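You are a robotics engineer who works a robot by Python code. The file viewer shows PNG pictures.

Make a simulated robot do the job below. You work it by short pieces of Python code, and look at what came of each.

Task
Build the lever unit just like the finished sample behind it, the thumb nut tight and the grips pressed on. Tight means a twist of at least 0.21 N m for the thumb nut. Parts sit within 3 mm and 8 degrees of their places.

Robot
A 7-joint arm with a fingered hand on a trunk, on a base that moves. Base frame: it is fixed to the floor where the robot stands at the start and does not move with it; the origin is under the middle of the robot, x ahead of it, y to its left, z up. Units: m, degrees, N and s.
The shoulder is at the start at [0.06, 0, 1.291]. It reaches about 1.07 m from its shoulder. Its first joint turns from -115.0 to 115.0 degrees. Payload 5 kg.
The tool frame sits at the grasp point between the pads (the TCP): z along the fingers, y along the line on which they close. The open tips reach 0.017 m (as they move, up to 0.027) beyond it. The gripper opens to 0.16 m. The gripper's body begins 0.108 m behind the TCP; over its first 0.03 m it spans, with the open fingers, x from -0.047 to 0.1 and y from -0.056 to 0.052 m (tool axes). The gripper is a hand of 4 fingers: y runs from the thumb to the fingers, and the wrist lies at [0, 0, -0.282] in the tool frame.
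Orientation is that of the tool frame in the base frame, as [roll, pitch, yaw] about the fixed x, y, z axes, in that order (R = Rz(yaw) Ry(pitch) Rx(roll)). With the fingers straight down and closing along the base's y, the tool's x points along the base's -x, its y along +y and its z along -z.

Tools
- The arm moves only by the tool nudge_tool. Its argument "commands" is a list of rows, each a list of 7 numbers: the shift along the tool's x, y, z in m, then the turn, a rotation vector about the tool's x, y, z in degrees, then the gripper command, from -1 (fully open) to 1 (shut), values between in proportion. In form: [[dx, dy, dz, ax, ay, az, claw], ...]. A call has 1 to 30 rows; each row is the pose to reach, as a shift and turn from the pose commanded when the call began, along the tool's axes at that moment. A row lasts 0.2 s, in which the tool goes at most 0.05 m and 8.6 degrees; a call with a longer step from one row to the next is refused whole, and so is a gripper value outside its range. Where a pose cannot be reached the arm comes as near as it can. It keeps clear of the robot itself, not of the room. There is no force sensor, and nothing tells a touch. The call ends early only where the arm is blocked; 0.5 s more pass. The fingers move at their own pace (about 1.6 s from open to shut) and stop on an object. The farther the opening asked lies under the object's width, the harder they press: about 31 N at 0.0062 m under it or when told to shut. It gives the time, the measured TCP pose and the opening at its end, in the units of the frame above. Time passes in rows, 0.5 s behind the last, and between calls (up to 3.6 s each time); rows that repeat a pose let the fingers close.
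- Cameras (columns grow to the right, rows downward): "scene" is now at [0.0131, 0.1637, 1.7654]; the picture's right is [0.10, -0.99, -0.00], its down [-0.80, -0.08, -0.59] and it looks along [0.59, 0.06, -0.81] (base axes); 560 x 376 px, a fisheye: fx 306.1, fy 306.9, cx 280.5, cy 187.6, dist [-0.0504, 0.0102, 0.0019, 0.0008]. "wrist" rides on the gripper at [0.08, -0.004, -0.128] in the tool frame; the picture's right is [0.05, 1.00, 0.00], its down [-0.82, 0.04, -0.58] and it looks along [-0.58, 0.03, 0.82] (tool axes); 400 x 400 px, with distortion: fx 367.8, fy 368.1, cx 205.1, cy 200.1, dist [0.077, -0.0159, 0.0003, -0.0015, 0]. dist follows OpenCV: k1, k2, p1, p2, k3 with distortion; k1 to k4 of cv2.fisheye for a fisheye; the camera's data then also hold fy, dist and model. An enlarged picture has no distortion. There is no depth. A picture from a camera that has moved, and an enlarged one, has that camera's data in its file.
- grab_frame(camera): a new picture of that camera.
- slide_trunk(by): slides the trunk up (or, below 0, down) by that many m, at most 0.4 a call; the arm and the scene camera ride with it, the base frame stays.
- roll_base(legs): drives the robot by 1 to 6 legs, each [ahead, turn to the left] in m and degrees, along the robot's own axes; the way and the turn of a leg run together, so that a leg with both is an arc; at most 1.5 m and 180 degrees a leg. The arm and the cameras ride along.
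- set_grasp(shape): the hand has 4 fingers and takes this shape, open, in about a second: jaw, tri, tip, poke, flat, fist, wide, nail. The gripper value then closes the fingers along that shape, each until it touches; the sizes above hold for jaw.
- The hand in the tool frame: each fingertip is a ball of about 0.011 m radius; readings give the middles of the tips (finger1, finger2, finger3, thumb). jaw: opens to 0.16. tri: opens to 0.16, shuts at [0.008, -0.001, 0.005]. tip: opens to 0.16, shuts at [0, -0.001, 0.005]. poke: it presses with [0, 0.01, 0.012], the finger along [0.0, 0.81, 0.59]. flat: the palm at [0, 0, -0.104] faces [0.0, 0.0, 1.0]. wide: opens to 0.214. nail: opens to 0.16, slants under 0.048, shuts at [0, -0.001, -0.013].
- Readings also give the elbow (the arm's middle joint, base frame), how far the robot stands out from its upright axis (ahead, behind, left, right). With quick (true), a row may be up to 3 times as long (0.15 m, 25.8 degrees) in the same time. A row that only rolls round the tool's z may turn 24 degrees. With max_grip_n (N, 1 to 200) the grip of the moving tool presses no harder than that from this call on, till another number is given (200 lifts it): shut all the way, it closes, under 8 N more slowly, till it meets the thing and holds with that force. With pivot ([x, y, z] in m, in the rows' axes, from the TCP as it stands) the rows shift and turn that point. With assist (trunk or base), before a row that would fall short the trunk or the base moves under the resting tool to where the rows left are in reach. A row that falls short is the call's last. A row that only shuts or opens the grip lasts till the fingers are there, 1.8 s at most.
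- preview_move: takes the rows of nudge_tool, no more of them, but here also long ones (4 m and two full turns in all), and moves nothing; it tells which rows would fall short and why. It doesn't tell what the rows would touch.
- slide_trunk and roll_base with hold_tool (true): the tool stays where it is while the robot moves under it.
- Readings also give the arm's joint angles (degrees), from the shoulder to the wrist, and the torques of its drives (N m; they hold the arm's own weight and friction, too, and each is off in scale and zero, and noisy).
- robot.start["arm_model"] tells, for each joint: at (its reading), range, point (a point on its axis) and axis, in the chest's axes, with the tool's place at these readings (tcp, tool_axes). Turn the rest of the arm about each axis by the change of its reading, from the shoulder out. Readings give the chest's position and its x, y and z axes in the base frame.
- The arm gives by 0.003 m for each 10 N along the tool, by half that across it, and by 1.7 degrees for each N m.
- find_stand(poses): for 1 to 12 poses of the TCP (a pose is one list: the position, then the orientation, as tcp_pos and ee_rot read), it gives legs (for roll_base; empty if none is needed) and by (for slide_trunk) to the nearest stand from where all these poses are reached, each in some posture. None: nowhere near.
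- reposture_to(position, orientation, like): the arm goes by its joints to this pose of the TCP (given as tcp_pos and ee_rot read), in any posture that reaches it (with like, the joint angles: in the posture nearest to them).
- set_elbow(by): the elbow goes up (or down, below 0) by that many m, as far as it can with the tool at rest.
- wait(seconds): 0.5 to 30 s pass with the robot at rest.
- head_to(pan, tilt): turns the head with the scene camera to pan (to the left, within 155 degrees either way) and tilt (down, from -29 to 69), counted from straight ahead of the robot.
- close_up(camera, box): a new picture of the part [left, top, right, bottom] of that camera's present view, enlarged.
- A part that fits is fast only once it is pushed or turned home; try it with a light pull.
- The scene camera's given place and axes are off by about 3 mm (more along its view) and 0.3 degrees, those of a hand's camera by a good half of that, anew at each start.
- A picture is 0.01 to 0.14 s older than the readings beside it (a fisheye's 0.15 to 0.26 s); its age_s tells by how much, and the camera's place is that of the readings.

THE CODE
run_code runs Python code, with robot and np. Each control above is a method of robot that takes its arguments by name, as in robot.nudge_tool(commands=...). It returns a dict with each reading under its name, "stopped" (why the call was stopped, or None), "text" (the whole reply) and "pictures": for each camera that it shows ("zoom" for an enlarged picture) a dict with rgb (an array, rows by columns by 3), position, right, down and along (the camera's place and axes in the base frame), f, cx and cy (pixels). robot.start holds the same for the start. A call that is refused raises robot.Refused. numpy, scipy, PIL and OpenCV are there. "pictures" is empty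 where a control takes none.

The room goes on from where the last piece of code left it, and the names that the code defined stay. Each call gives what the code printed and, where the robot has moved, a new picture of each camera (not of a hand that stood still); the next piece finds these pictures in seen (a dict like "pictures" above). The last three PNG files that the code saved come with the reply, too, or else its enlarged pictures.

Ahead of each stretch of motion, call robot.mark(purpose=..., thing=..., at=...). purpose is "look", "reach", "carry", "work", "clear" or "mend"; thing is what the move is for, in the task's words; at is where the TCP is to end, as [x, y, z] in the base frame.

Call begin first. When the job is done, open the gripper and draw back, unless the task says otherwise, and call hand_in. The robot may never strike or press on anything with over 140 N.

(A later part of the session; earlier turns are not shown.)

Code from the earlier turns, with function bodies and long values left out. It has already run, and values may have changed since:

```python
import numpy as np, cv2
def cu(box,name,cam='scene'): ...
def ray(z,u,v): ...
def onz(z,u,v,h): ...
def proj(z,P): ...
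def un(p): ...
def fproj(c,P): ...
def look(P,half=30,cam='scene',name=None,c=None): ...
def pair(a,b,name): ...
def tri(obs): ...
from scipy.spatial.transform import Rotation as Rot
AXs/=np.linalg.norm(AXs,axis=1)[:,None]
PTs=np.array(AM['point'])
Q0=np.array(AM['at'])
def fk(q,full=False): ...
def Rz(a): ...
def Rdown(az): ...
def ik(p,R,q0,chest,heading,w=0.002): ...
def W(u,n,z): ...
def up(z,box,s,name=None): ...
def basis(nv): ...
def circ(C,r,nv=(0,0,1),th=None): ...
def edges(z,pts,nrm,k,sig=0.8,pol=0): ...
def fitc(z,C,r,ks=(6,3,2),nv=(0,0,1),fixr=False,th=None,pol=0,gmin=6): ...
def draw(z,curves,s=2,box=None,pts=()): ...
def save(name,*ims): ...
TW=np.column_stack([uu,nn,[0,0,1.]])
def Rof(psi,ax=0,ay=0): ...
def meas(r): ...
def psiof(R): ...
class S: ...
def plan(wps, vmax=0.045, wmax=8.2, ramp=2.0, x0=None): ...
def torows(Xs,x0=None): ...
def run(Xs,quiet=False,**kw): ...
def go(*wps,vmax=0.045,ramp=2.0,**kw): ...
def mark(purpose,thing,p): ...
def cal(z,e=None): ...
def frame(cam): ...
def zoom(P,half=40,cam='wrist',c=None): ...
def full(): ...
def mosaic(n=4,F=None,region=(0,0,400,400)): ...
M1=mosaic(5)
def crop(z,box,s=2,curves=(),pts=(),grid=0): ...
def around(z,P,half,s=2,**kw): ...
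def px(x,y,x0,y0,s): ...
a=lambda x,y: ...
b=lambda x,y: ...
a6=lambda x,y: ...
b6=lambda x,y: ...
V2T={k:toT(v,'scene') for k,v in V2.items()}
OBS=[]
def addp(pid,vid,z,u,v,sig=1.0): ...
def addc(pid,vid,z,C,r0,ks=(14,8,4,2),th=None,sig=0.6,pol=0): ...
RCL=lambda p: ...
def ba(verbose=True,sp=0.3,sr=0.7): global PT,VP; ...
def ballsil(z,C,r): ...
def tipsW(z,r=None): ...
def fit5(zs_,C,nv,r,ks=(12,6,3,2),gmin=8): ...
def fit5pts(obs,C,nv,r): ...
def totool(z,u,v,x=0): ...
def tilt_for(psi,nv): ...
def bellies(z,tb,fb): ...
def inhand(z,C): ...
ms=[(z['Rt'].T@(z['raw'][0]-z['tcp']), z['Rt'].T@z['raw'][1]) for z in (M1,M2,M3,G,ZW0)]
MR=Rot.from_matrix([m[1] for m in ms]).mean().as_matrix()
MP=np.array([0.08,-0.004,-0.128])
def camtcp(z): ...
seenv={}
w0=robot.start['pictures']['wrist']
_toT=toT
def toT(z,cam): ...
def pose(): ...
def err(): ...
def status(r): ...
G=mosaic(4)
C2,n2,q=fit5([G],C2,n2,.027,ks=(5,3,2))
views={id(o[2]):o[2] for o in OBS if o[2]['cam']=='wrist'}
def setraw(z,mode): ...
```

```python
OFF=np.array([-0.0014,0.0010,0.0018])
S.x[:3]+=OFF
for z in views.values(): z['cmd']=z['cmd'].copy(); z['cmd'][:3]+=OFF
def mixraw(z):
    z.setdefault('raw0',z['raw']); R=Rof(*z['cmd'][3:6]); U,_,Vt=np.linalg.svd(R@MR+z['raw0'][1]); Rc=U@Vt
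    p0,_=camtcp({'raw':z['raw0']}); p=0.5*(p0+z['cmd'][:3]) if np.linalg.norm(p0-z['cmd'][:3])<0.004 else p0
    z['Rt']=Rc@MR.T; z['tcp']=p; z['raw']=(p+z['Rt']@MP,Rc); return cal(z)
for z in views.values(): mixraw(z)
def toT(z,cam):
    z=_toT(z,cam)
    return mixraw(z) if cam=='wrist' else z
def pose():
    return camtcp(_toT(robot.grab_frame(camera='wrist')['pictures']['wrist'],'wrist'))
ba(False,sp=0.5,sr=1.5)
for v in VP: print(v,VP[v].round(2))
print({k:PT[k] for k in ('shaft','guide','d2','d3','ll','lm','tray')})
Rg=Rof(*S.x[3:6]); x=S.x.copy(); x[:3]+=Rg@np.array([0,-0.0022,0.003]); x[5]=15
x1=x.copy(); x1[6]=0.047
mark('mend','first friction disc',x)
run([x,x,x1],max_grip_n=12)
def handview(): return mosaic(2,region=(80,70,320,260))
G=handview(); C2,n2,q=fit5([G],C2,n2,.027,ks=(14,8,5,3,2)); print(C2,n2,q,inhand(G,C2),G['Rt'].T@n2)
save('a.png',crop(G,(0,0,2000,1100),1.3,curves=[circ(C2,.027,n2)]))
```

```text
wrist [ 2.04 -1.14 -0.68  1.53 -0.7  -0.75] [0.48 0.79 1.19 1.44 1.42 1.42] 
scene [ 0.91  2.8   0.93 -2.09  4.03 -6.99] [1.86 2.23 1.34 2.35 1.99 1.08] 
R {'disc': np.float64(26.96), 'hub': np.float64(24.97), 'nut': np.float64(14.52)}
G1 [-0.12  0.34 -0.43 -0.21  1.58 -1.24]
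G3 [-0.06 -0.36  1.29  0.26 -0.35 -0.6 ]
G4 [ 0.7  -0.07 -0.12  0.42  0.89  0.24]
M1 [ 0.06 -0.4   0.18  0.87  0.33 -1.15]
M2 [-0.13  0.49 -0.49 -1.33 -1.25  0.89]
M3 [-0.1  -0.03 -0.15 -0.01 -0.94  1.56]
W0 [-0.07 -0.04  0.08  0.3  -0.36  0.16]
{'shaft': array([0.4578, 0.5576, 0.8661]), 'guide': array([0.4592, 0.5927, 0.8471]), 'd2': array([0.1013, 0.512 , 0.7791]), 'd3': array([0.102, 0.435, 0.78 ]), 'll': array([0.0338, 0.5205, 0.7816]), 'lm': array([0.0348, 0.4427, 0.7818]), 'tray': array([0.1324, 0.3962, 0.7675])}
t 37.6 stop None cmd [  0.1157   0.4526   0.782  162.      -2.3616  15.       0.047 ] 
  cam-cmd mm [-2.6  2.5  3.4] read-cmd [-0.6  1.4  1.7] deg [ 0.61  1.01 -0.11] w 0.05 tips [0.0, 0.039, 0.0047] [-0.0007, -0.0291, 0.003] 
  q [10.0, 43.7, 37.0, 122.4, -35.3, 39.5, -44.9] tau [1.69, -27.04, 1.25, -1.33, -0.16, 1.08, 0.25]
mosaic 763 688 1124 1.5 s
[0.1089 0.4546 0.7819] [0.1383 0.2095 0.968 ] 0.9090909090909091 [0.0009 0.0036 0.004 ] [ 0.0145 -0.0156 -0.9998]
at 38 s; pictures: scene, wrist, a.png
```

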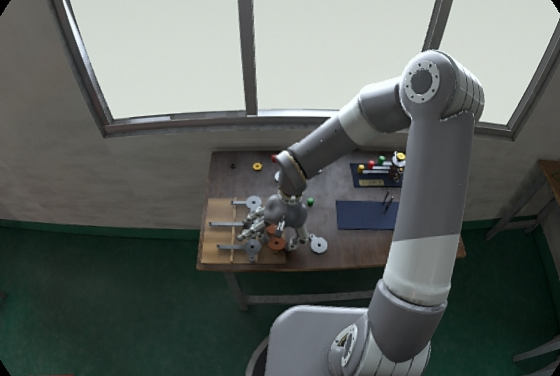

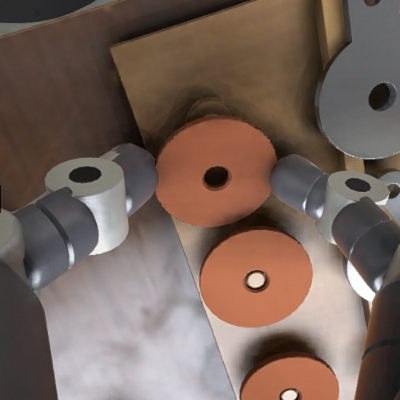

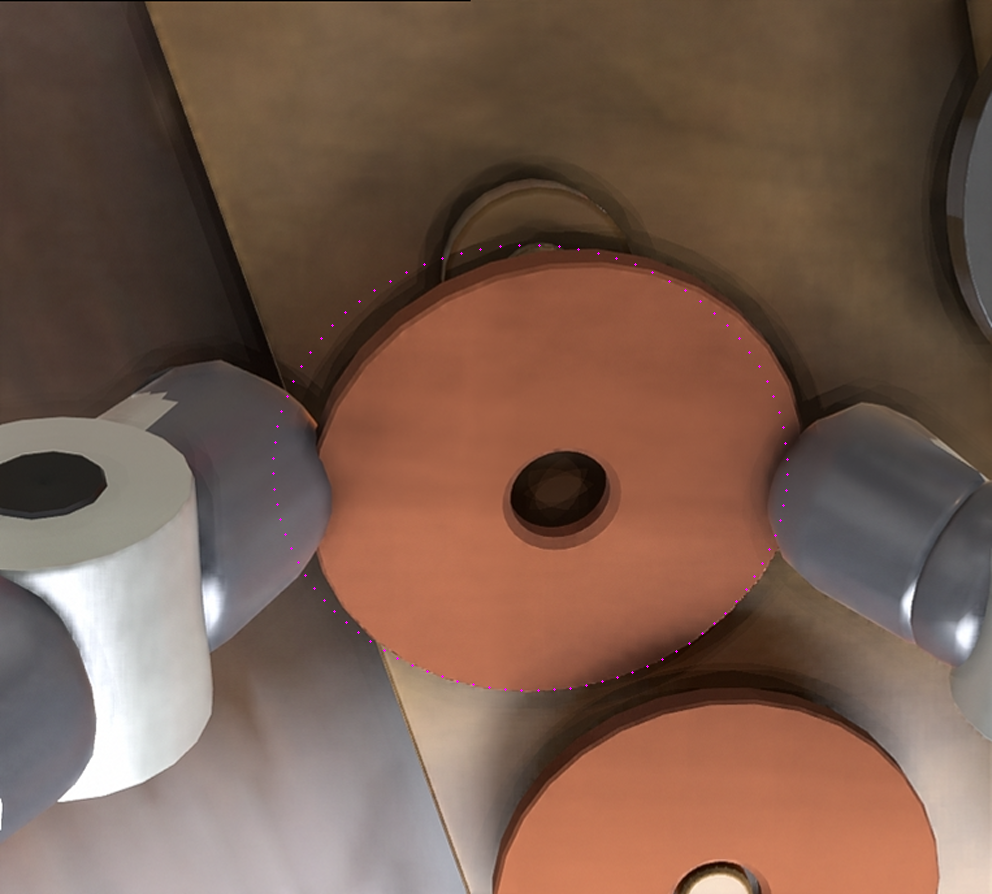

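```python
ob=[(G,*px(x,y,0,0,1.3)) for x,y in [(325,450),(370,365),(450,297),(580,264),(700,292),(770,360),(798,425),(765,570),(680,652),(550,690),(430,672),(350,615)]]
C2,n2,e=fit5pts(ob,C2,n2,.0268); print(C2,n2,e,inhand(G,C2),G['Rt'].T@n2)
zc=zoom([0.11,0.45,0.79],25,'scene')
save('a.png',crop(G,(0,0,2000,1100),1.2,curves=[circ(C2,.0268,n2)]),around(zc,C2,140,3,curves=[circ(C2,.027,n2)]))
for a_ in (0,90,180,270):
    d=np.array([np.cos(np.radians(162+a_)),np.sin(np.radians(162+a_)),0]); d-=n2*(d@n2); d/=np.linalg.norm(d); print(a_,C2+d*.027,inhand(G,C2+d*.027))
```

```text
[0.1058 0.458  0.7776] [-0.0323  0.2535  0.9668] [-0.25 -0.16  0.19  0.1   0.06 -0.27  0.03  0.09  0.2  -0.35 -0.05  0.39] [-0.0025  0.0075  0.0078] [ 0.0244  0.1598 -0.9868]
0 [0.08   0.4656 0.7748] [-0.0026  0.0341  0.0121]
90 [0.097  0.4332 0.7838] [0.0245 0.0082 0.0086]
180 [0.1315 0.4504 0.7805] [-0.0023 -0.0192  0.0035]
270 [0.1146 0.4828 0.7714] [-0.0294  0.0068  0.0071]
at 38 s; pictures: a.png
```

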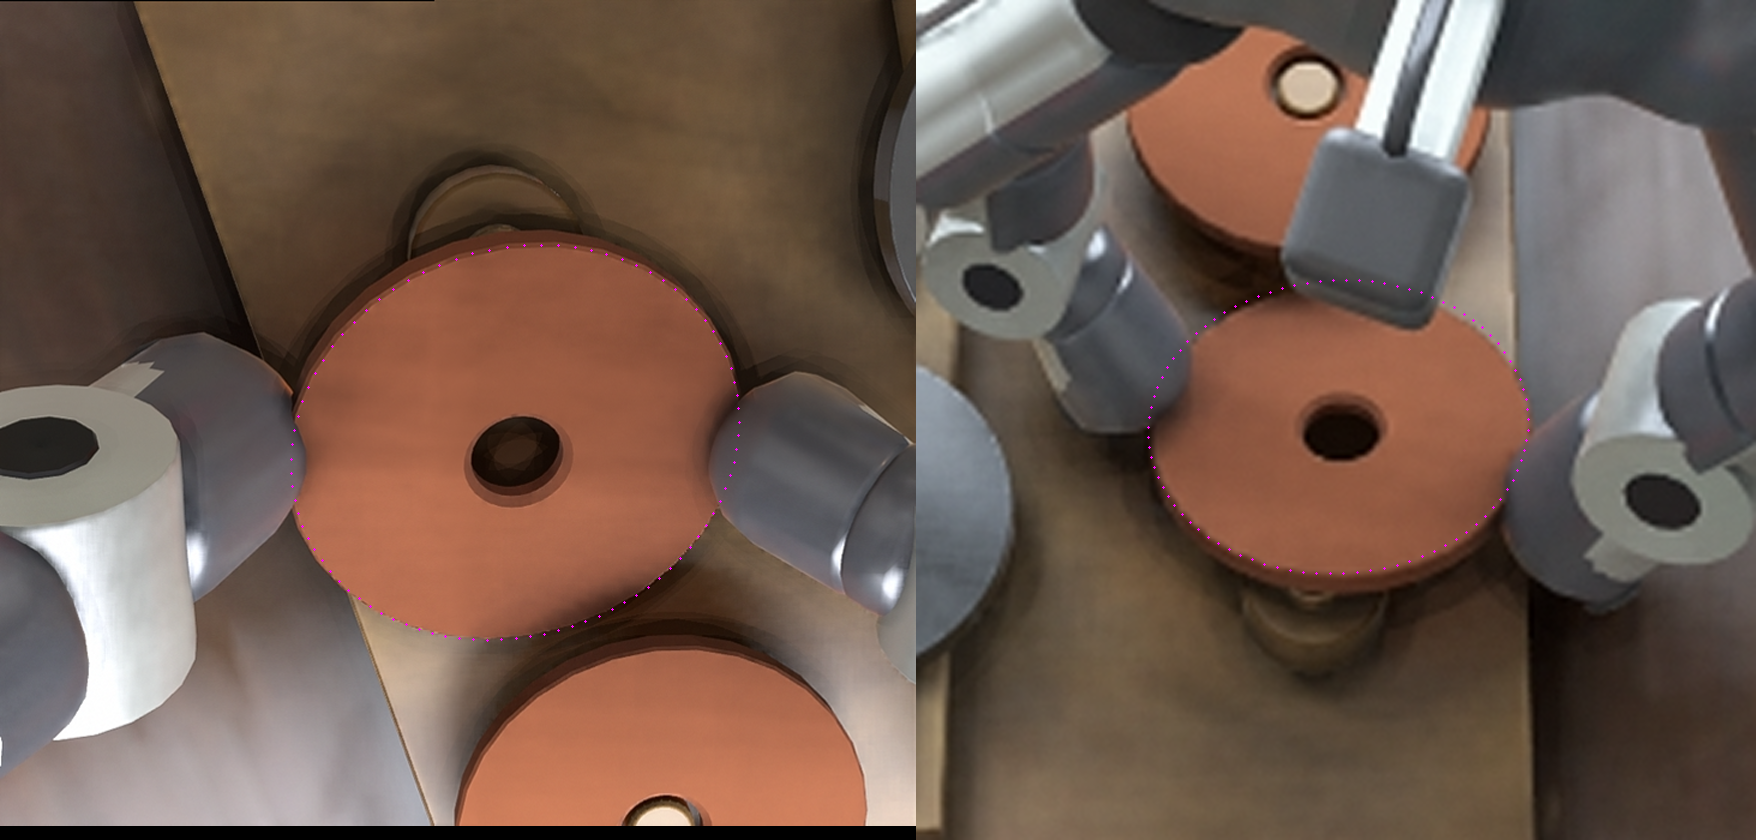

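```python
u0,v0=proj(zc,C2); ox,oy=int(u0-140),int(v0-140)
x0_=int(G['rgb'].shape[1]*1.2)
sp_=lambda x,y:(zc,*px(x-x0_,y,ox,oy,3)); wp_=lambda x,y:(G,*px(x,y,0,0,1.2))
for nm,a_,b_ in [('disc hole',wp_(518,460),sp_(1343,425)),('finger end',wp_(795,457),sp_(1123,368)),('thumb end',wp_(195,445),sp_(1580,520))]:
    P,e=tri([a_,b_]); print(nm,P,inhand(G,P),e)
tp=tipsW(G); print(S.r['fingertips'])
cv=[ballsil(zc,tp[1],.011),ballsil(zc,tp[3],.012)]
save('a.png',around(zc,C2,170,4,curves=cv,pts=[tp[1],tp[3]]))
save('b.png',crop(G,(0,0,2000,1100),1.5,curves=[ballsil(G,tp[1],.011),ballsil(G,tp[3],.012)],pts=[tp[1],tp[3]]))
```

```text
disc hole [0.1063 0.4582 0.7766] [-0.0031  0.007   0.0087] [array([-2.5,  0.6]), array([-0.8, -0. ])]
finger end [0.0751 0.4652 0.7817] [0.0011 0.039  0.0061] [array([-2.5, -2.4]), array([-0.5, -1. ])]
thumb end [0.141 0.445 0.775] [-0.0017 -0.0302  0.0088] [array([ 4.6, -7.3]), array([ 2.1, -2. ])]
[[0.0299, 0.1047, -0.0001], [0.0, 0.039, 0.0047], [-0.03, 0.1147, -0.0067], [-0.0007, -0.0291, 0.003]]
at 38 s; pictures: a.png, b.png
```

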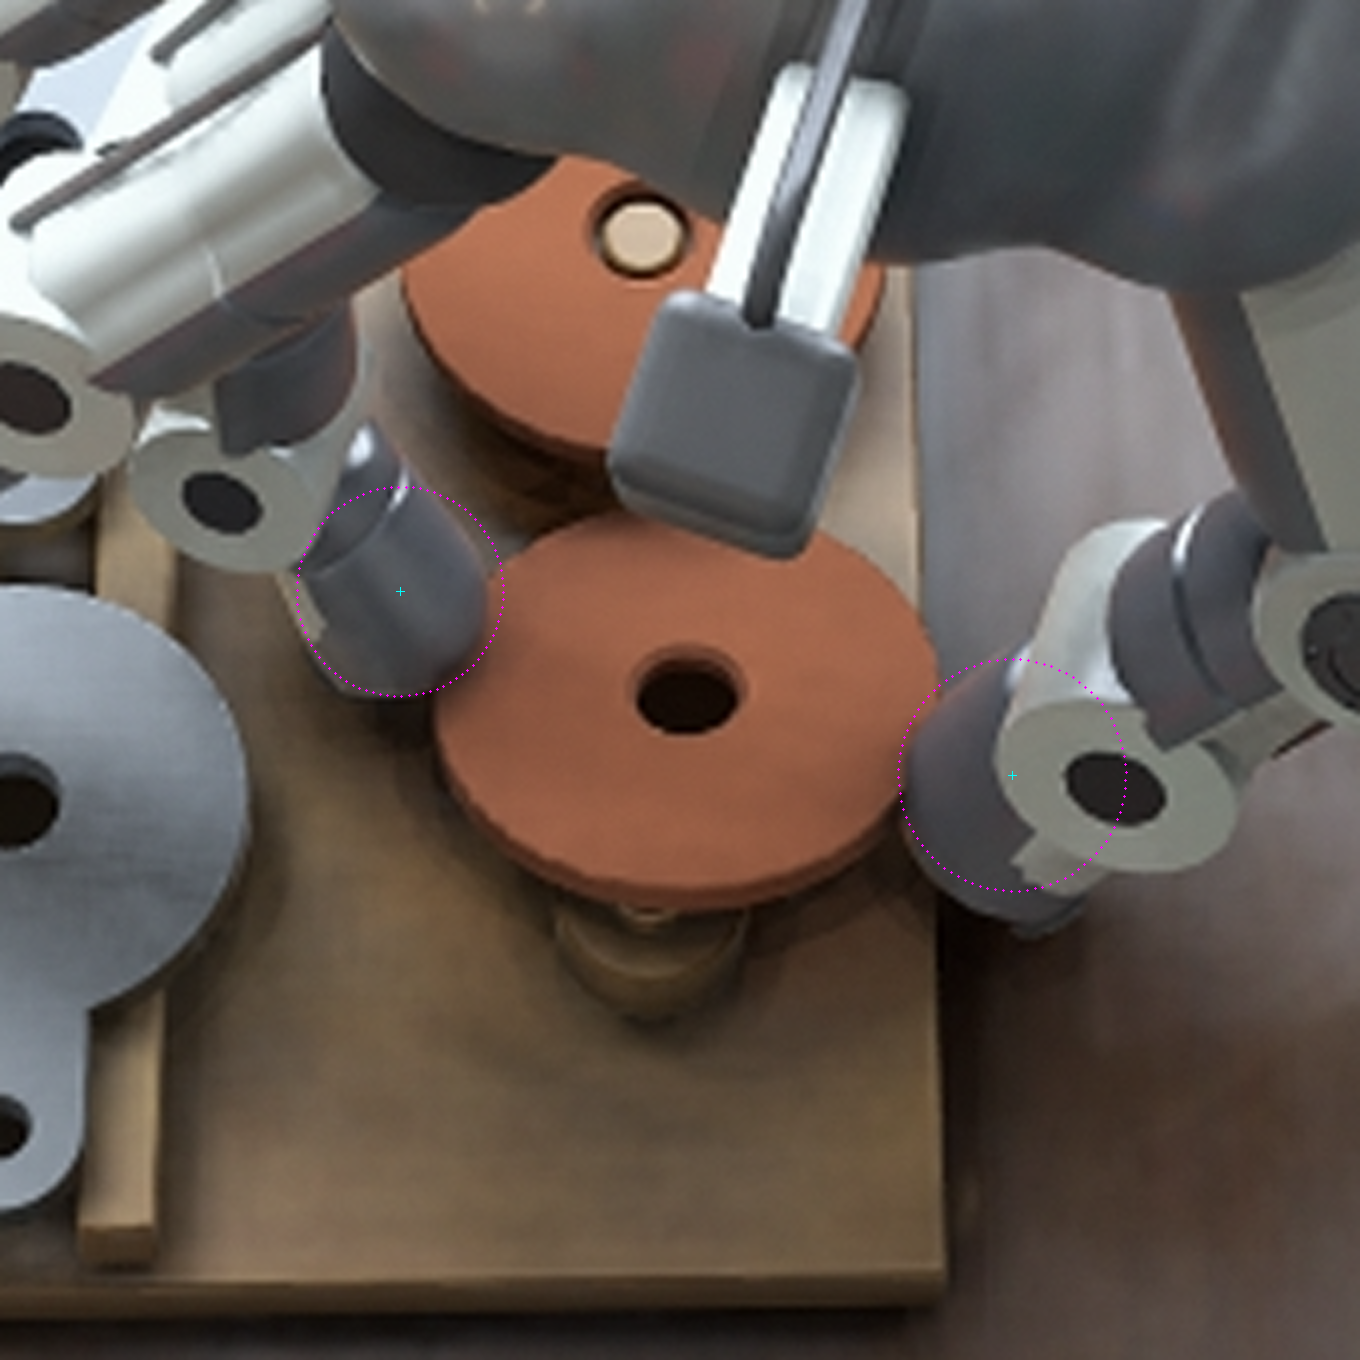

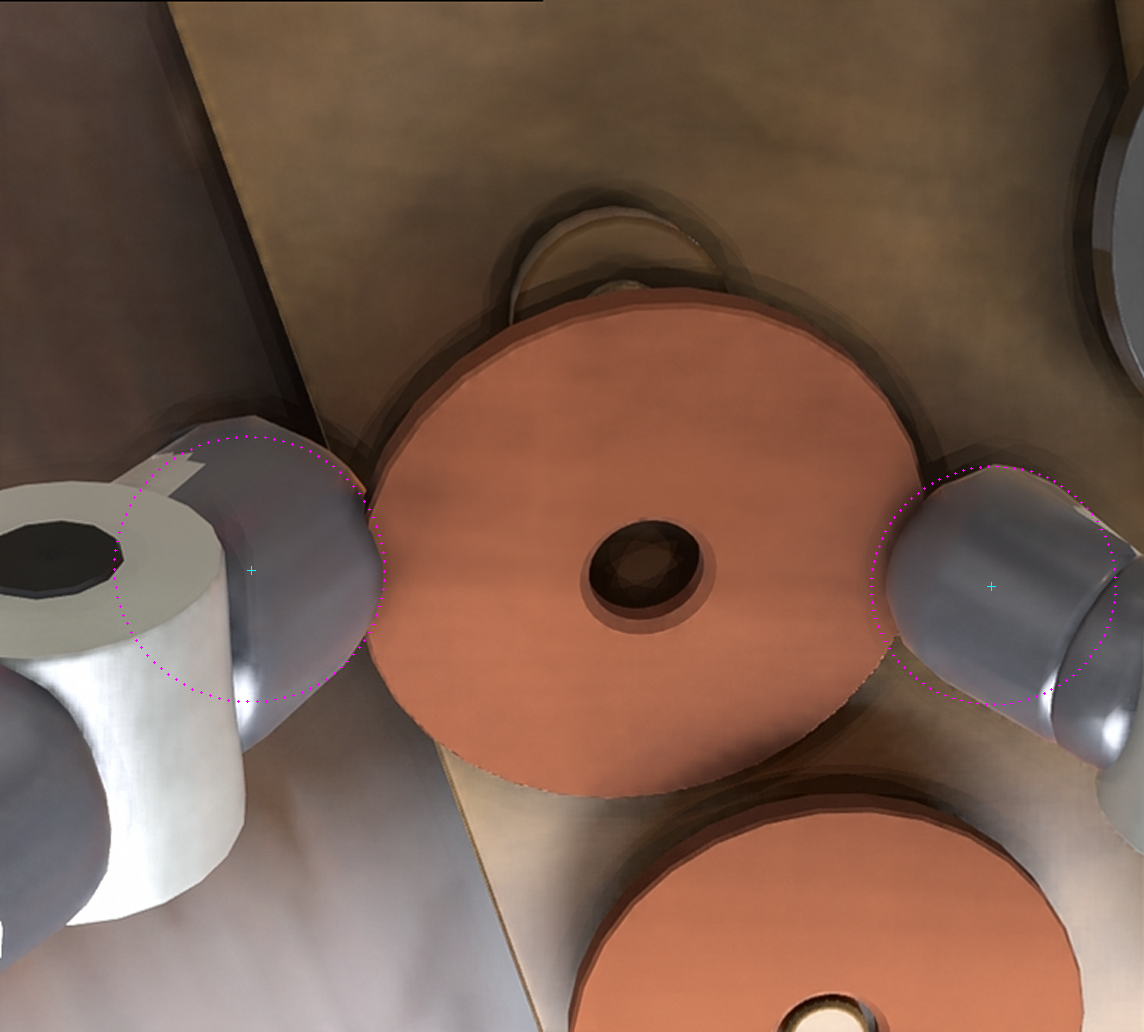

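```python
print([t.round(4) for t in tp])
zc2=zoom([0.04,0.48,0.79],25,'scene')
save('a.png',draw(zc2,[ballsil(zc2,t,.011) for t in tp]+[circ(PT['ll'],.025),circ(PT['lm'],.025)],2))
def jac(r):
    q=np.array(r['joint angles']); Rc=TW.T@np.array(r['chest axes']).T; pc=TW.T@np.array(r['chest position'])
    R=np.eye(3); t=np.zeros(3); A_=[]; O_=[]
    for i in range(7):
        A_.append(Rc@R@AXs[i]); O_.append(Rc@(R@PTs[i]+t)+pc)
        Ri=Rot.from_rotvec(AXs[i]*np.radians(q[i]-Q0[i])).as_matrix(); t=t+R@(PTs[i]-Ri@PTs[i]); R=R@Ri
    return np.array(A_),np.array(O_)
SIG=np.array([.7,1,.7,.6,.12,.12,.08])
def force(r,r0,P):
    A_,O_=jac(r); J=np.cross(A_,P-O_); dt=np.array(r['joint torques'])-np.array(r0['joint torques'])
    F=np.linalg.lstsq(J/SIG[:,None],-dt/SIG,rcond=None)[0]; return F.round(1),((J@F+dt)/SIG).round(1)
for i in (1,2,3): print(i,force(S.log[-1][1],S.log[-2][1],tp[i]))
print('earlier'); 
for i in (4,5,6): print(S.log[i][1]['t'],force(S.log[i][1],S.log[3][1],np.array([0.078,0.411,0.77])))
```

```text
[array([0.0052, 0.4611, 0.7984]), array([0.0756, 0.4665, 0.7829]), array([0.0143, 0.5209, 0.7899]), array([0.1405, 0.4458, 0.7809])]
1 (array([-3.7,  2. ,  1.7]), array([1.4, 0.9, 1.4, 0.1, 0.5, 0.4, 2.5]))
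2 (array([-3.3,  1.5,  2.6]), array([ 1.3,  0.7,  1.7,  0.4, -0.1,  0.1,  0.5]))
3 (array([-3.7,  2.4,  1.1]), array([ 1.4,  0.9,  1.2, -0.1, -0.5, -0.1,  2. ]))
earlier
26.5 (array([ 0.1,  1.8, -0. ]), array([-1.5, -0.9, -0.1,  0.8, -0.9,  0. ,  0.3]))
28.4 (array([ 3.6, -0.1, 11.7]), array([-0.7, -0.7, -0.1,  0.6, -1.5, -1.2, -5.2]))
29.3 (array([2.9, 0.2, 1.1]), array([-3.2, -2.4, -0.8,  1.8, -2.5, -1.2, -4.3]))
at 38 s; pictures: a.png
```

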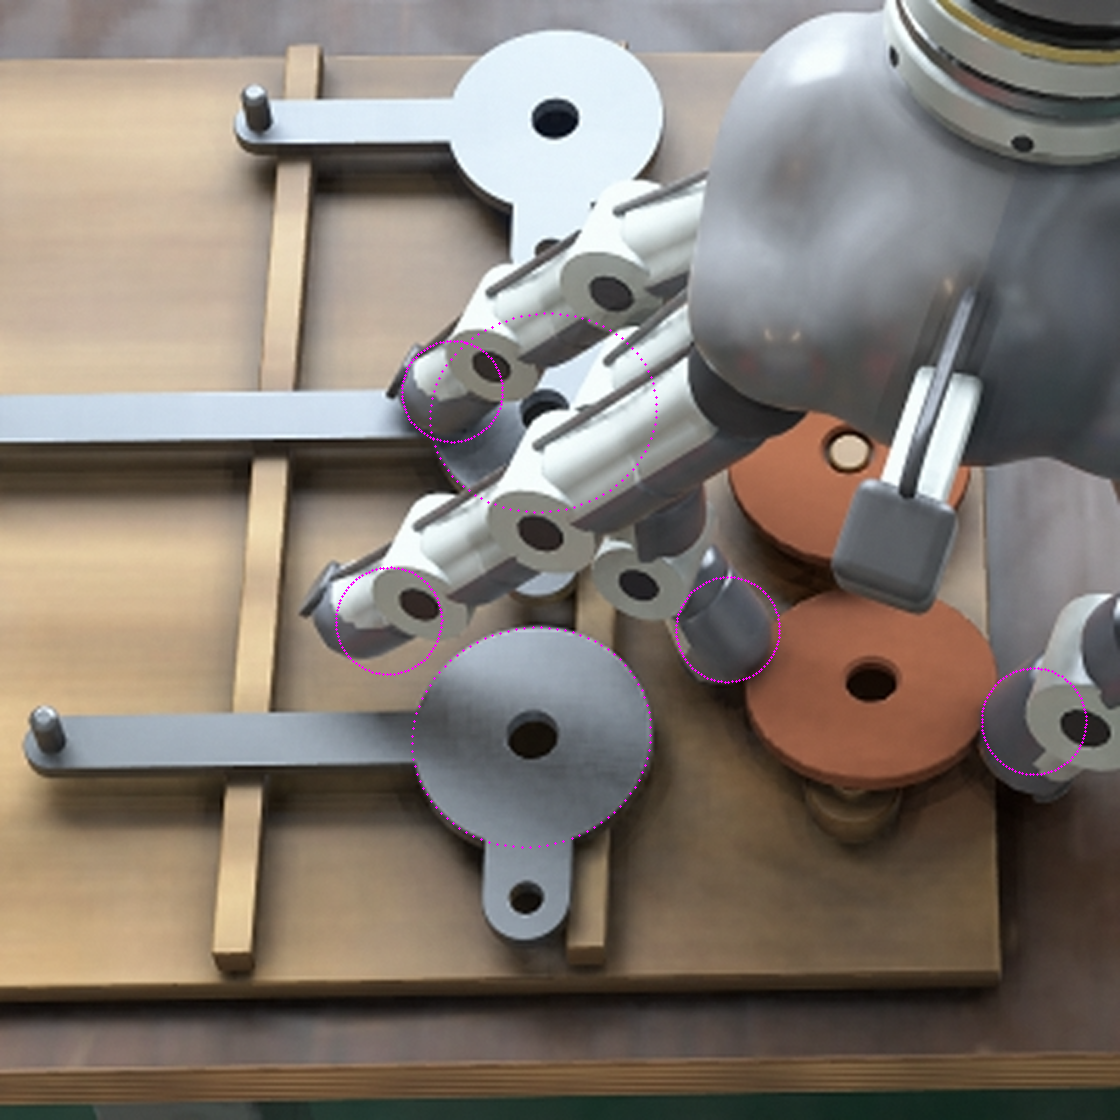

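```python
d1=PT['d1'].copy(); d1[2]=0.780; print(d1)
mark('mend','first friction disc',[d1[0],d1[1],0.82])
x=S.x.copy(); x[6]=0.064
run([x],quiet=True)
go(dict(d=[0.001,0.003,0.04],v=0.02,r=0.012),dict(p=[0.10,0.53,0.84],psi=105,ax=-1,ay=5,r=0.03),dict(p=[d1[0],d1[1],0.82],psi=42,ax=-2,ay=0,w=0.066))
G=mosaic(4)
for k,C,r0 in (('d1',d1,.027),('d2',PT['d2'],.027),('ls',PT['ls'],.025)): print(k,C,fitc(G,C,r0,ks=(14,6,3,2)))
save('a.png',crop(G,(0,0,2000,1500),0.8,curves=[circ(d1,.027),circ(PT['d2'],.027),circ(PT['ls'],.025)]))
zc=zoom([0.07,0.49,0.78],25,'scene'); save('b.png',draw(zc,[circ(PT['ll'],.025),circ(PT['lm'],.025)],2))
```

```text
[0.1003 0.588  0.78  ]
t 43.4 stop None cmd [ 0.1003  0.588   0.82   42.     -2.      0.      0.066 ] 
  cam-cmd mm [-1.4  0.1  0.5] read-cmd [ 1.6 -0.2 -0.8] deg [-0.18  0.03 -0.07] w 0.0651 tips [0.0005, 0.0436, 0.0066] [-0.0002, -0.0449, 0.0036] 
  q [-27.8, 37.6, -1.3, 108.2, -12.0, 39.0, 60.0] tau [0.62, -37.94, -0.68, -6.23, -0.2, -0.07, 0.11]
mosaic 1428 1443 1328 5.7 s
d1 [0.1003 0.588  0.78  ] (array([0.1016, 0.5861, 0.78  ]), np.float64(0.027127213539955144), 0.9416666666666667)
d2 [0.1013 0.512  0.7791] (array([0.1001, 0.5084, 0.7791]), np.float64(0.02990312402533542), 0.15833333333333335)
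ls [0.0329 0.598  0.7818] (array([0.0339, 0.5965, 0.7818]), np.float64(0.025155614327801324), 0.4166666666666667)
at 43 s; pictures: scene, wrist, a.png, b.png
```

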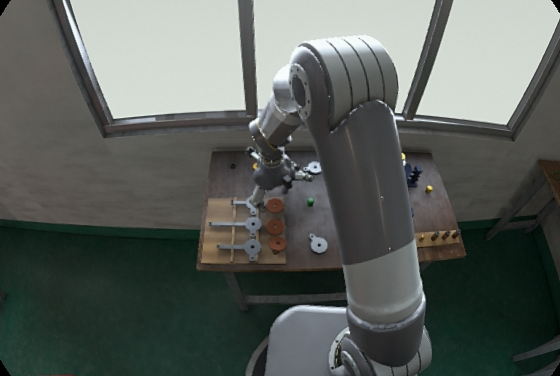

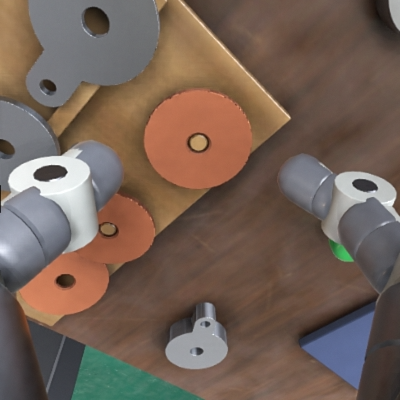

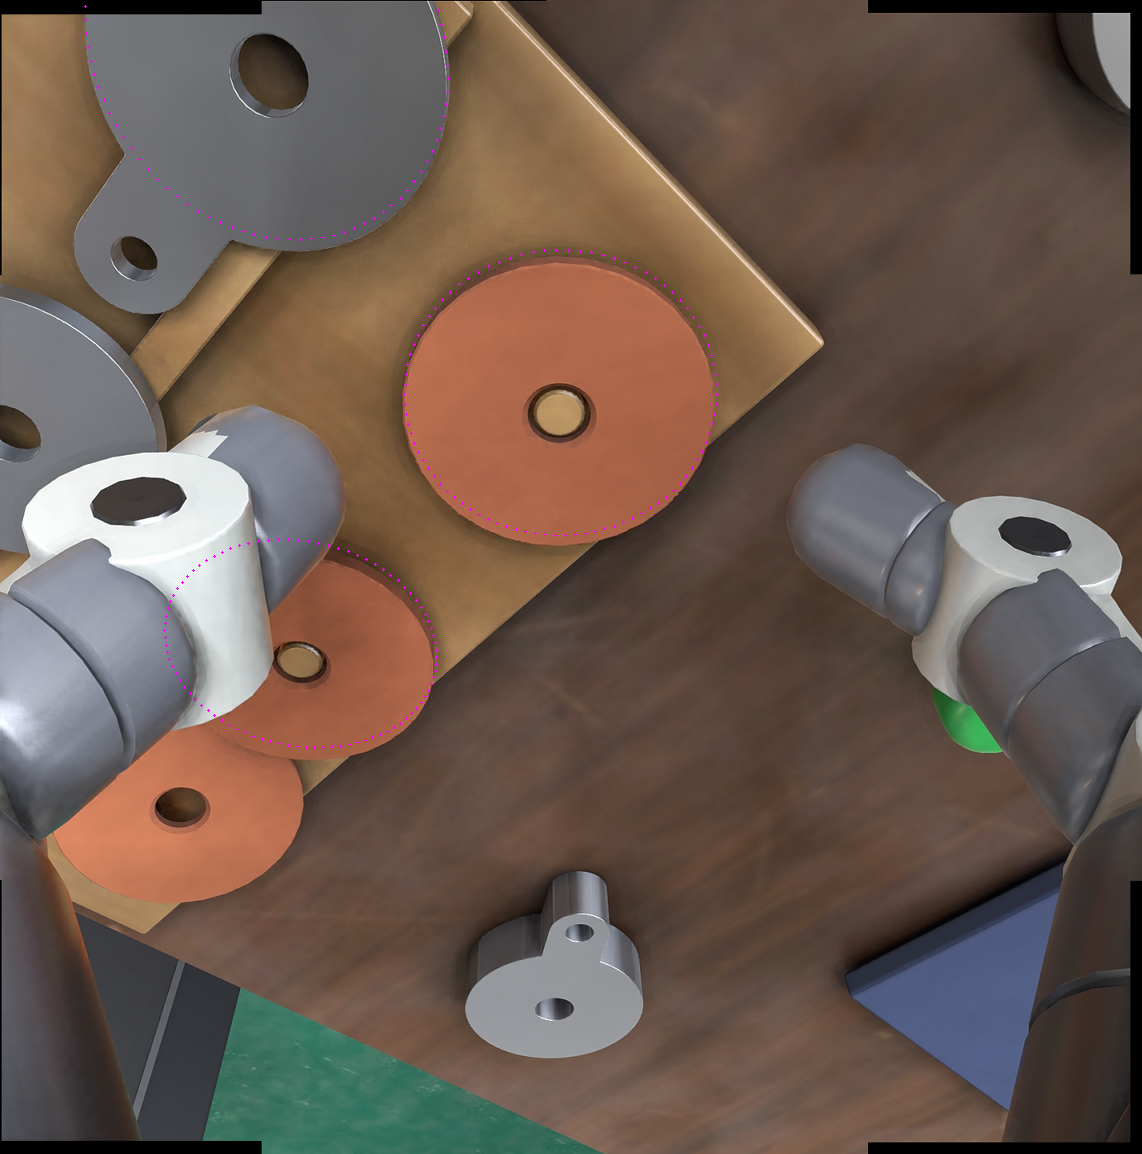

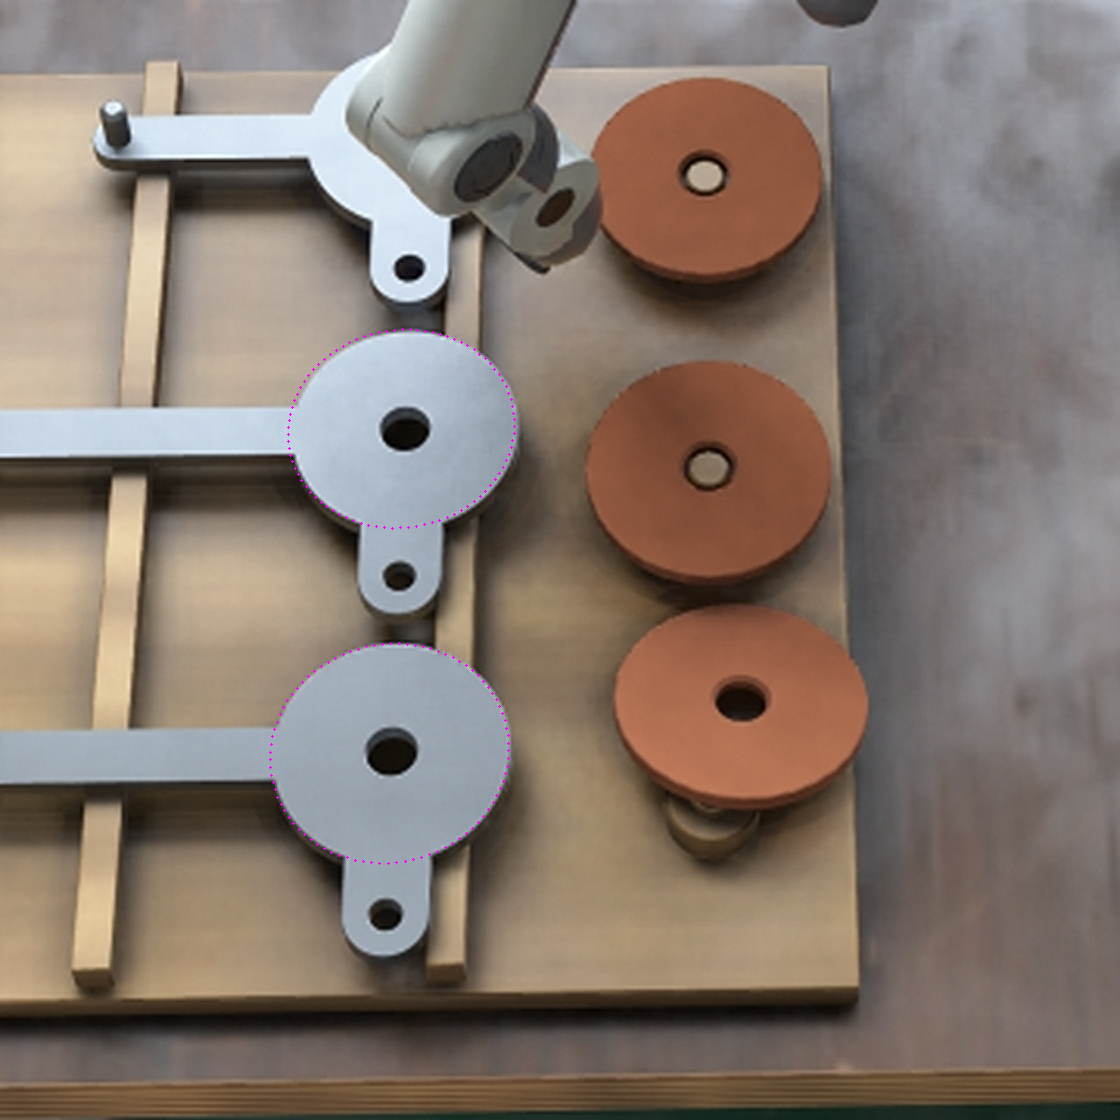

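```python
addc('d1','G5',G,d1+[.0013,-.0019,0],.027,ks=(6,3,2)); addc('ls','G5',G,PT['ls']+[.001,-.0015,0],.025,ks=(6,3,2),sig=1.0)
addc('sp3','G5',G,onz(G,554/.8,1008/.8,0.7755),.025,ks=(6,3,2))
addp('trayB','G5',G,*px(821,342,0,0,.8),1.5); addp('trayB','M1',M1,*px(252,1016,0,0,.6),2); addp('trayB','V2',V2T['d2'],343,90,0.8)
addp('pl--','G5',G,*px(850,994,0,0,.8),2);OBS.pop(); addp('pl-+','G5',G,*px(850,994,0,0,.8),2.5)
ba(False,sp=0.5,sr=1.5)
for v in VP: print(v,VP[v].round(2))
print({k:PT[k] for k in ('shaft','guide','d1','d2','d3','ll','lm','ls','sp3','tray','trayB','pl-+')})
def fitR(z,C,r,ks=(10,5,3,2),th=None):
    Cc,rr,q=fitc(z,C,r,ks=ks,th=th); return z['position']+(Cc-z['position'])*r/rr,q
cal(G); C,q=fitR(G,PT['d1'],.02697); print(C,q,inhand(G,C),G['tcp']-S.x[:3])
print(bellies(G,px(345,495,0,0,.8),px(787,515,0,0,.8)))
```

```text
d1 G5 [0.1016 0.5861 0.78  ] 0.02713 0.93
ls G5 [0.0339 0.5965 0.7818] 0.02515 0.42
sp3 G5 [0.2303 0.4524 0.7755] 0.02472 0.82
wrist [ 2.19 -1.33 -1.02  0.95 -1.74 -2.26] [0.4  0.75 1.09 1.32 1.39 1.41] 
scene [ 1.11  2.41  0.65 -2.53  3.97 -7.31] [1.75 2.18 1.34 2.27 1.85 1.04] 
R {'disc': np.float64(26.95), 'hub': np.float64(24.96), 'nut': np.float64(14.52)}
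  big pl-+ M1 [ 8.1 50.2]
  big lm V2 [ 0.2  2.2 -0.3]
  big pl-+ G5 [184.1  -3.4]
G1 [-0.03  0.34 -0.59 -0.61  1.56 -1.74]
G3 [-0.14 -0.31  1.19  0.25 -0.41 -0.49]
G4 [ 0.57 -0.03 -0.17  0.33  0.82  0.43]
G5 [ 0.01 -0.53 -0.3  -0.01 -0.27 -0.32]
M1 [ 0.23 -0.18  0.37  2.04  0.21 -0.7 ]
M2 [-0.29  0.66  0.01 -1.4  -0.87  0.5 ]
M3 [ 0.03 -0.04 -0.34 -0.16 -0.65  1.26]
W0 [-0.15  0.03  0.07  0.   -0.67  0.39]
{'shaft': array([0.458 , 0.5576, 0.8662]), 'guide': array([0.4593, 0.5927, 0.8472]), 'd1': array([0.1005, 0.587 , 0.7813]), 'd2': array([0.1014, 0.5117, 0.7796]), 'd3': array([0.1022, 0.4347, 0.7804]), 'll': array([0.034 , 0.5201, 0.7822]), 'lm': array([0.035 , 0.4424, 0.7822]), 'ls': array([0.0332, 0.5972, 0.7828]), 'sp3': array([0.2317, 0.4509, 0.774 ]), 'tray': array([0.1327, 0.396 , 0.7675]), 'trayB': array([0.1295, 0.6258, 0.7675]), 'pl-+': array([0.2995, 0.5981, 0.8093])}
[0.101  0.5866 0.7812] 0.925 [-0.0019 -0.0012  0.039 ] [-0.0007  0.      0.0003]
(array([ 0.    , -0.0322,  0.0062]), array([0.    , 0.0332, 0.0062]), array([0.    , 0.0005, 0.0062]), np.float64(0.06532265004543139))
at 43 s; pictures: none, as the robot has not moved
```

```python
OBS[:]=[o for o in OBS if not(o[0]=='pl-+' and o[1]=='G5')]
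ba(False,sp=0.5,sr=1.5)
for v in VP: print(v,VP[v].round(2))
print({k:PT[k] for k in ('shaft','guide','d1','d2','d3','ll','lm','ls','sp3','tray','trayB','pl-+')})
cal(G); C,q=fitR(G,PT['d1'],.02695); print(C,q,inhand(G,C),G['tcp']-S.x[:3])
print(bellies(G,px(345,495,0,0,.8),px(787,515,0,0,.8)))
```

```text
wrist [ 1.97 -1.27 -1.21  1.17 -0.68 -0.34] [0.39 0.75 1.1  1.31 1.37 1.36] 
scene [ 0.22  2.19  1.1  -2.76  5.04 -7.01] [1.74 2.15 1.35 2.23 1.85 1.02] 
R {'disc': np.float64(26.94), 'hub': np.float64(24.95), 'nut': np.float64(14.51)}
G1 [ 0.    0.43 -0.58 -0.74  1.6  -1.73]
G3 [-0.16 -0.31  1.24  0.22 -0.42 -0.66]
G4 [ 0.58 -0.04 -0.13  0.32  0.85  0.27]
G5 [-0.05 -0.27 -0.05  0.06 -0.01  0.38]
M1 [ 0.11 -0.41  0.29  1.64  0.54 -0.69]
M2 [-0.09  0.62 -0.33 -1.53 -1.11  0.71]
M3 [-0.01  0.05 -0.29 -0.28 -0.71  1.25]
W0 [-0.17 -0.1   0.12  0.62 -0.81  0.24]
{'shaft': array([0.4581, 0.5577, 0.866 ]), 'guide': array([0.4595, 0.5928, 0.847 ]), 'd1': array([0.1007, 0.5869, 0.7815]), 'd2': array([0.1015, 0.5116, 0.7798]), 'd3': array([0.1022, 0.4347, 0.7807]), 'll': array([0.0341, 0.5201, 0.7825]), 'lm': array([0.035 , 0.4424, 0.7826]), 'ls': array([0.0334, 0.5972, 0.7829]), 'sp3': array([0.2316, 0.4508, 0.7741]), 'tray': array([0.1326, 0.396 , 0.7677]), 'trayB': array([0.1298, 0.6257, 0.7676]), 'pl-+': array([0.3003, 0.6129, 0.7691])}
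[0.1009 0.5867 0.7815] 0.9166666666666666 [-0.0018 -0.0012  0.0388] [-0.0007  0.      0.0003]
(array([ 0.    , -0.0322,  0.0063]), array([0.    , 0.0331, 0.0061]), array([0.    , 0.0004, 0.0062]), np.float64(0.0653938382817123))
at 43 s; pictures: none, as the robot has not moved
```

```python
def rel(z,p): return np.array(p)-(z['tcp']-z['cmd'][:3])
tg=C+[0,0,0.007]
mark('reach','first friction disc',tg)
go(dict(p=rel(G,tg),ax=0,v=0.014))
G=handview(); C,q=fitR(G,C,.02695); print(C,q,inhand(G,C)); print(S.r['fingertips'])
save('a.png',crop(G,(0,0,2000,1100),1.3,curves=[circ(C,.027)]))
```

```text
t 44.7 stop None cmd [ 0.1016  0.5867  0.7882 42.      0.      0.      0.066 ] 
  cam-cmd mm [ 0.  -0.9 -0.5] read-cmd [-0.3  0.  -0.7] deg [-0.28 -0.09  0.18] w 0.0651 tips [0.0005, 0.0436, 0.0066] [-0.0002, -0.0449, 0.0036] 
  q [-24.6, 41.5, 1.5, 107.3, -11.3, 36.4, 59.5] tau [-0.39, -39.88, -0.71, -5.9, -0.01, -0.04, 0.12]
mosaic 763 688 1124 1.1 s
[0.1026 0.5865 0.7816] 0.8833333333333333 [-0.0004  0.0008  0.0064]
[[0.03, 0.1236, -0.0148], [0.0005, 0.0436, 0.0066], [-0.0305, 0.1241, -0.0143], [-0.0002, -0.0449, 0.0036]]
at 45 s; pictures: scene, wrist, a.png
```

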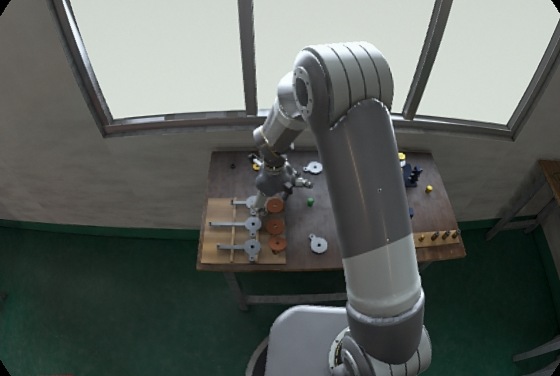

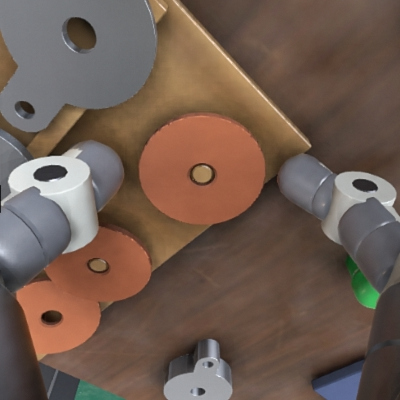

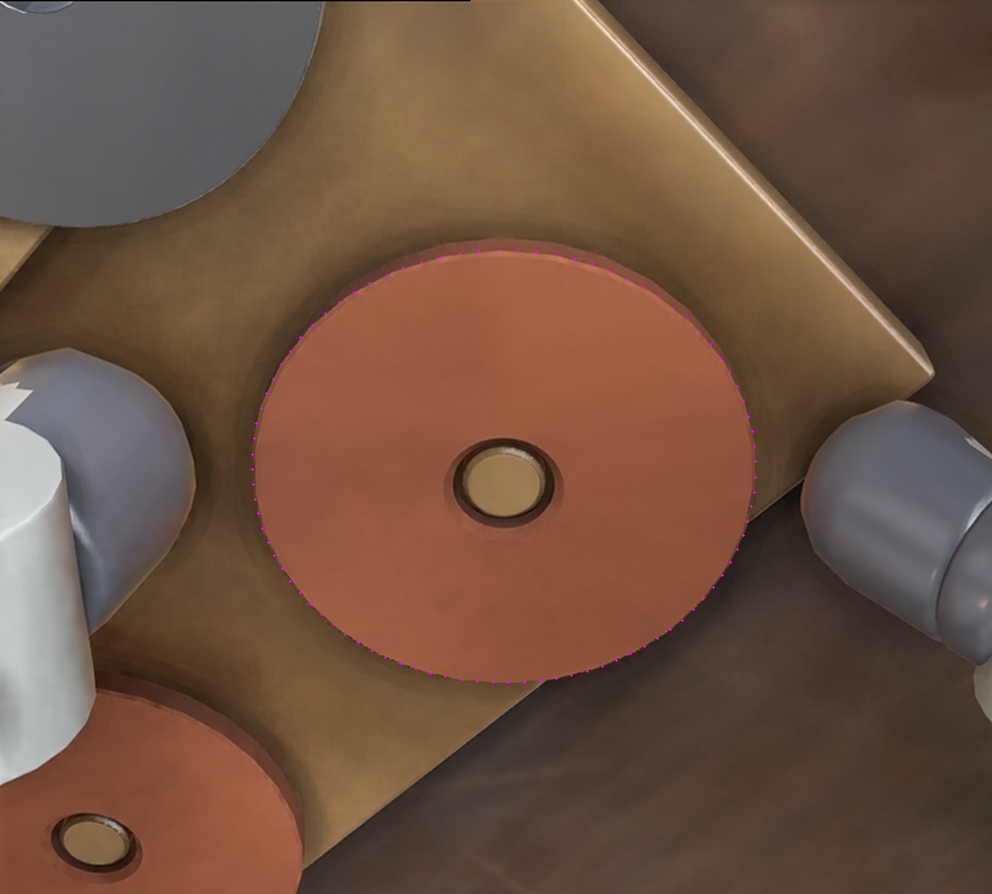

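```python
def grip(w,n=None,**kw):
    x=S.x.copy(); x[6]=w
    return run([x],**({'max_grip_n':n} if n else {}),**kw)
grip(0.047,12); print(S.r['fingertips'])
G=handview(); C2,n2,q=fit5([G],C,[0,0,1],.02695,ks=(10,5,3,2)); print(C2,n2,q,inhand(G,C2))
save('a.png',crop(G,(0,0,2000,1100),1.3,curves=[circ(C2,.027,n2)]))
```

```text
t 46.0 stop None cmd [ 0.1016  0.5867  0.7882 42.      0.      0.      0.047 ] 
  cam-cmd mm [ 0.1 -0.9 -0.3] read-cmd [-0.3 -0.  -0.6] deg [-0.23 -0.07  0.15] w 0.0485 tips [-0.0005, 0.0338, 0.0051] [-0.0003, -0.0362, 0.004] 
  q [-24.5, 41.5, 1.4, 107.4, -11.3, 36.3, 59.5] tau [0.1, -38.64, 0.05, -5.9, -0.03, 0.0, 0.09]
[[0.0295, 0.1088, -0.0018], [-0.0005, 0.0338, 0.0051], [-0.0293, 0.1126, -0.0058], [-0.0003, -0.0362, 0.004]]
mosaic 763 688 1124 1.2 s
[0.1018 0.5863 0.7819] [-0.0134 -0.0171  0.9998] 0.9927007299270073 [-0.      0.0001  0.0061]
at 46 s; pictures: scene, wrist, a.png
```

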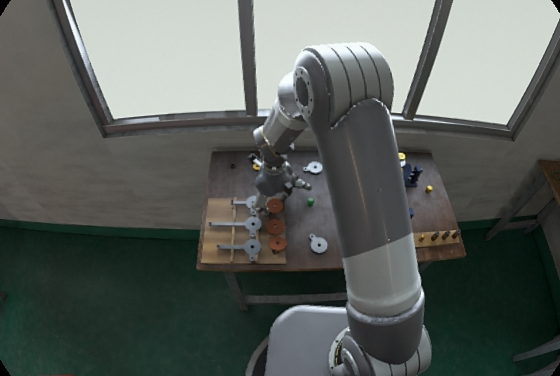

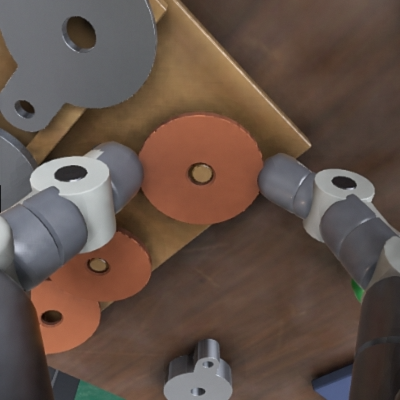

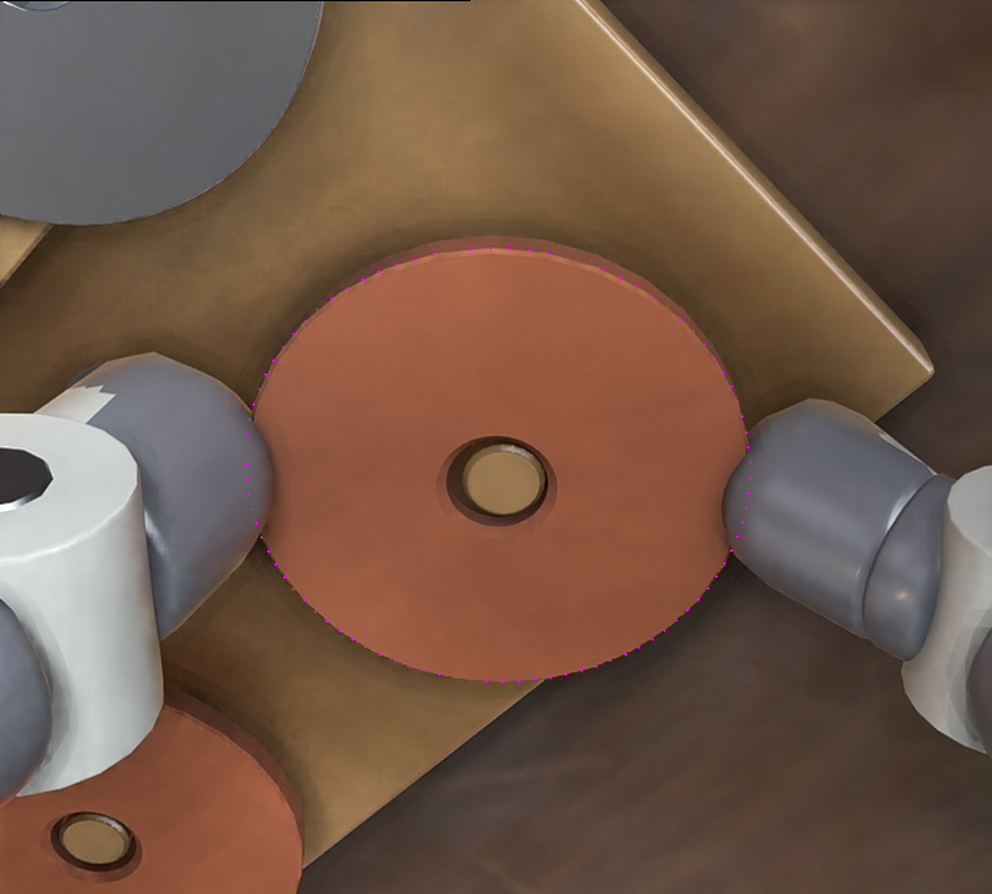

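```python
mark('carry','first friction disc',S.x[:3]+[0,0,0.012])
go(dict(d=[0,0,0.012],v=0.004),ramp=1)
def held(G,Ct,nt,r,ks=(10,5,3,2)):
    C,n_,q=fit5([G],G['tcp']+G['Rt']@Ct,G['Rt']@nt,r,ks=ks); Ct,nt=inhand(G,C),G['Rt'].T@n_
    print('in hand',Ct,nt,'q',round(q,2),'world',C,n_); return Ct,nt,circ(C,r,n_)
G=handview(); Ct,nt,cv=held(G,np.array([0,0,0.0061]),np.array([0,0,-1.]),.02695)
save('a.png',crop(G,(0,0,2000,1100),1.3,curves=[cv]))
```

```text
t 47.3 stop None cmd [ 0.1016  0.5867  0.8002 42.      0.      0.      0.047 ] 
  cam-cmd mm [-1.3 -0.4 -0.7] read-cmd [-0.9 -0.3 -2. ] deg [-0.12 -0.02  0.11] w 0.0484 tips [-0.0005, 0.0338, 0.0051] [-0.0003, -0.0362, 0.004] 
  q [-24.5, 40.2, 1.4, 107.6, -11.5, 37.7, 59.0] tau [0.37, -38.11, -0.14, -6.77, -0.03, 0.09, 0.04]
mosaic 763 688 1124 1.4 s
in hand [-0.0001  0.0002  0.0068] [-0.0032 -0.0164 -0.9999] q 0.99 world [0.1012 0.5865 0.7931] [-0.0101 -0.0123  0.9999]
at 47 s; pictures: scene, wrist, a.png
```

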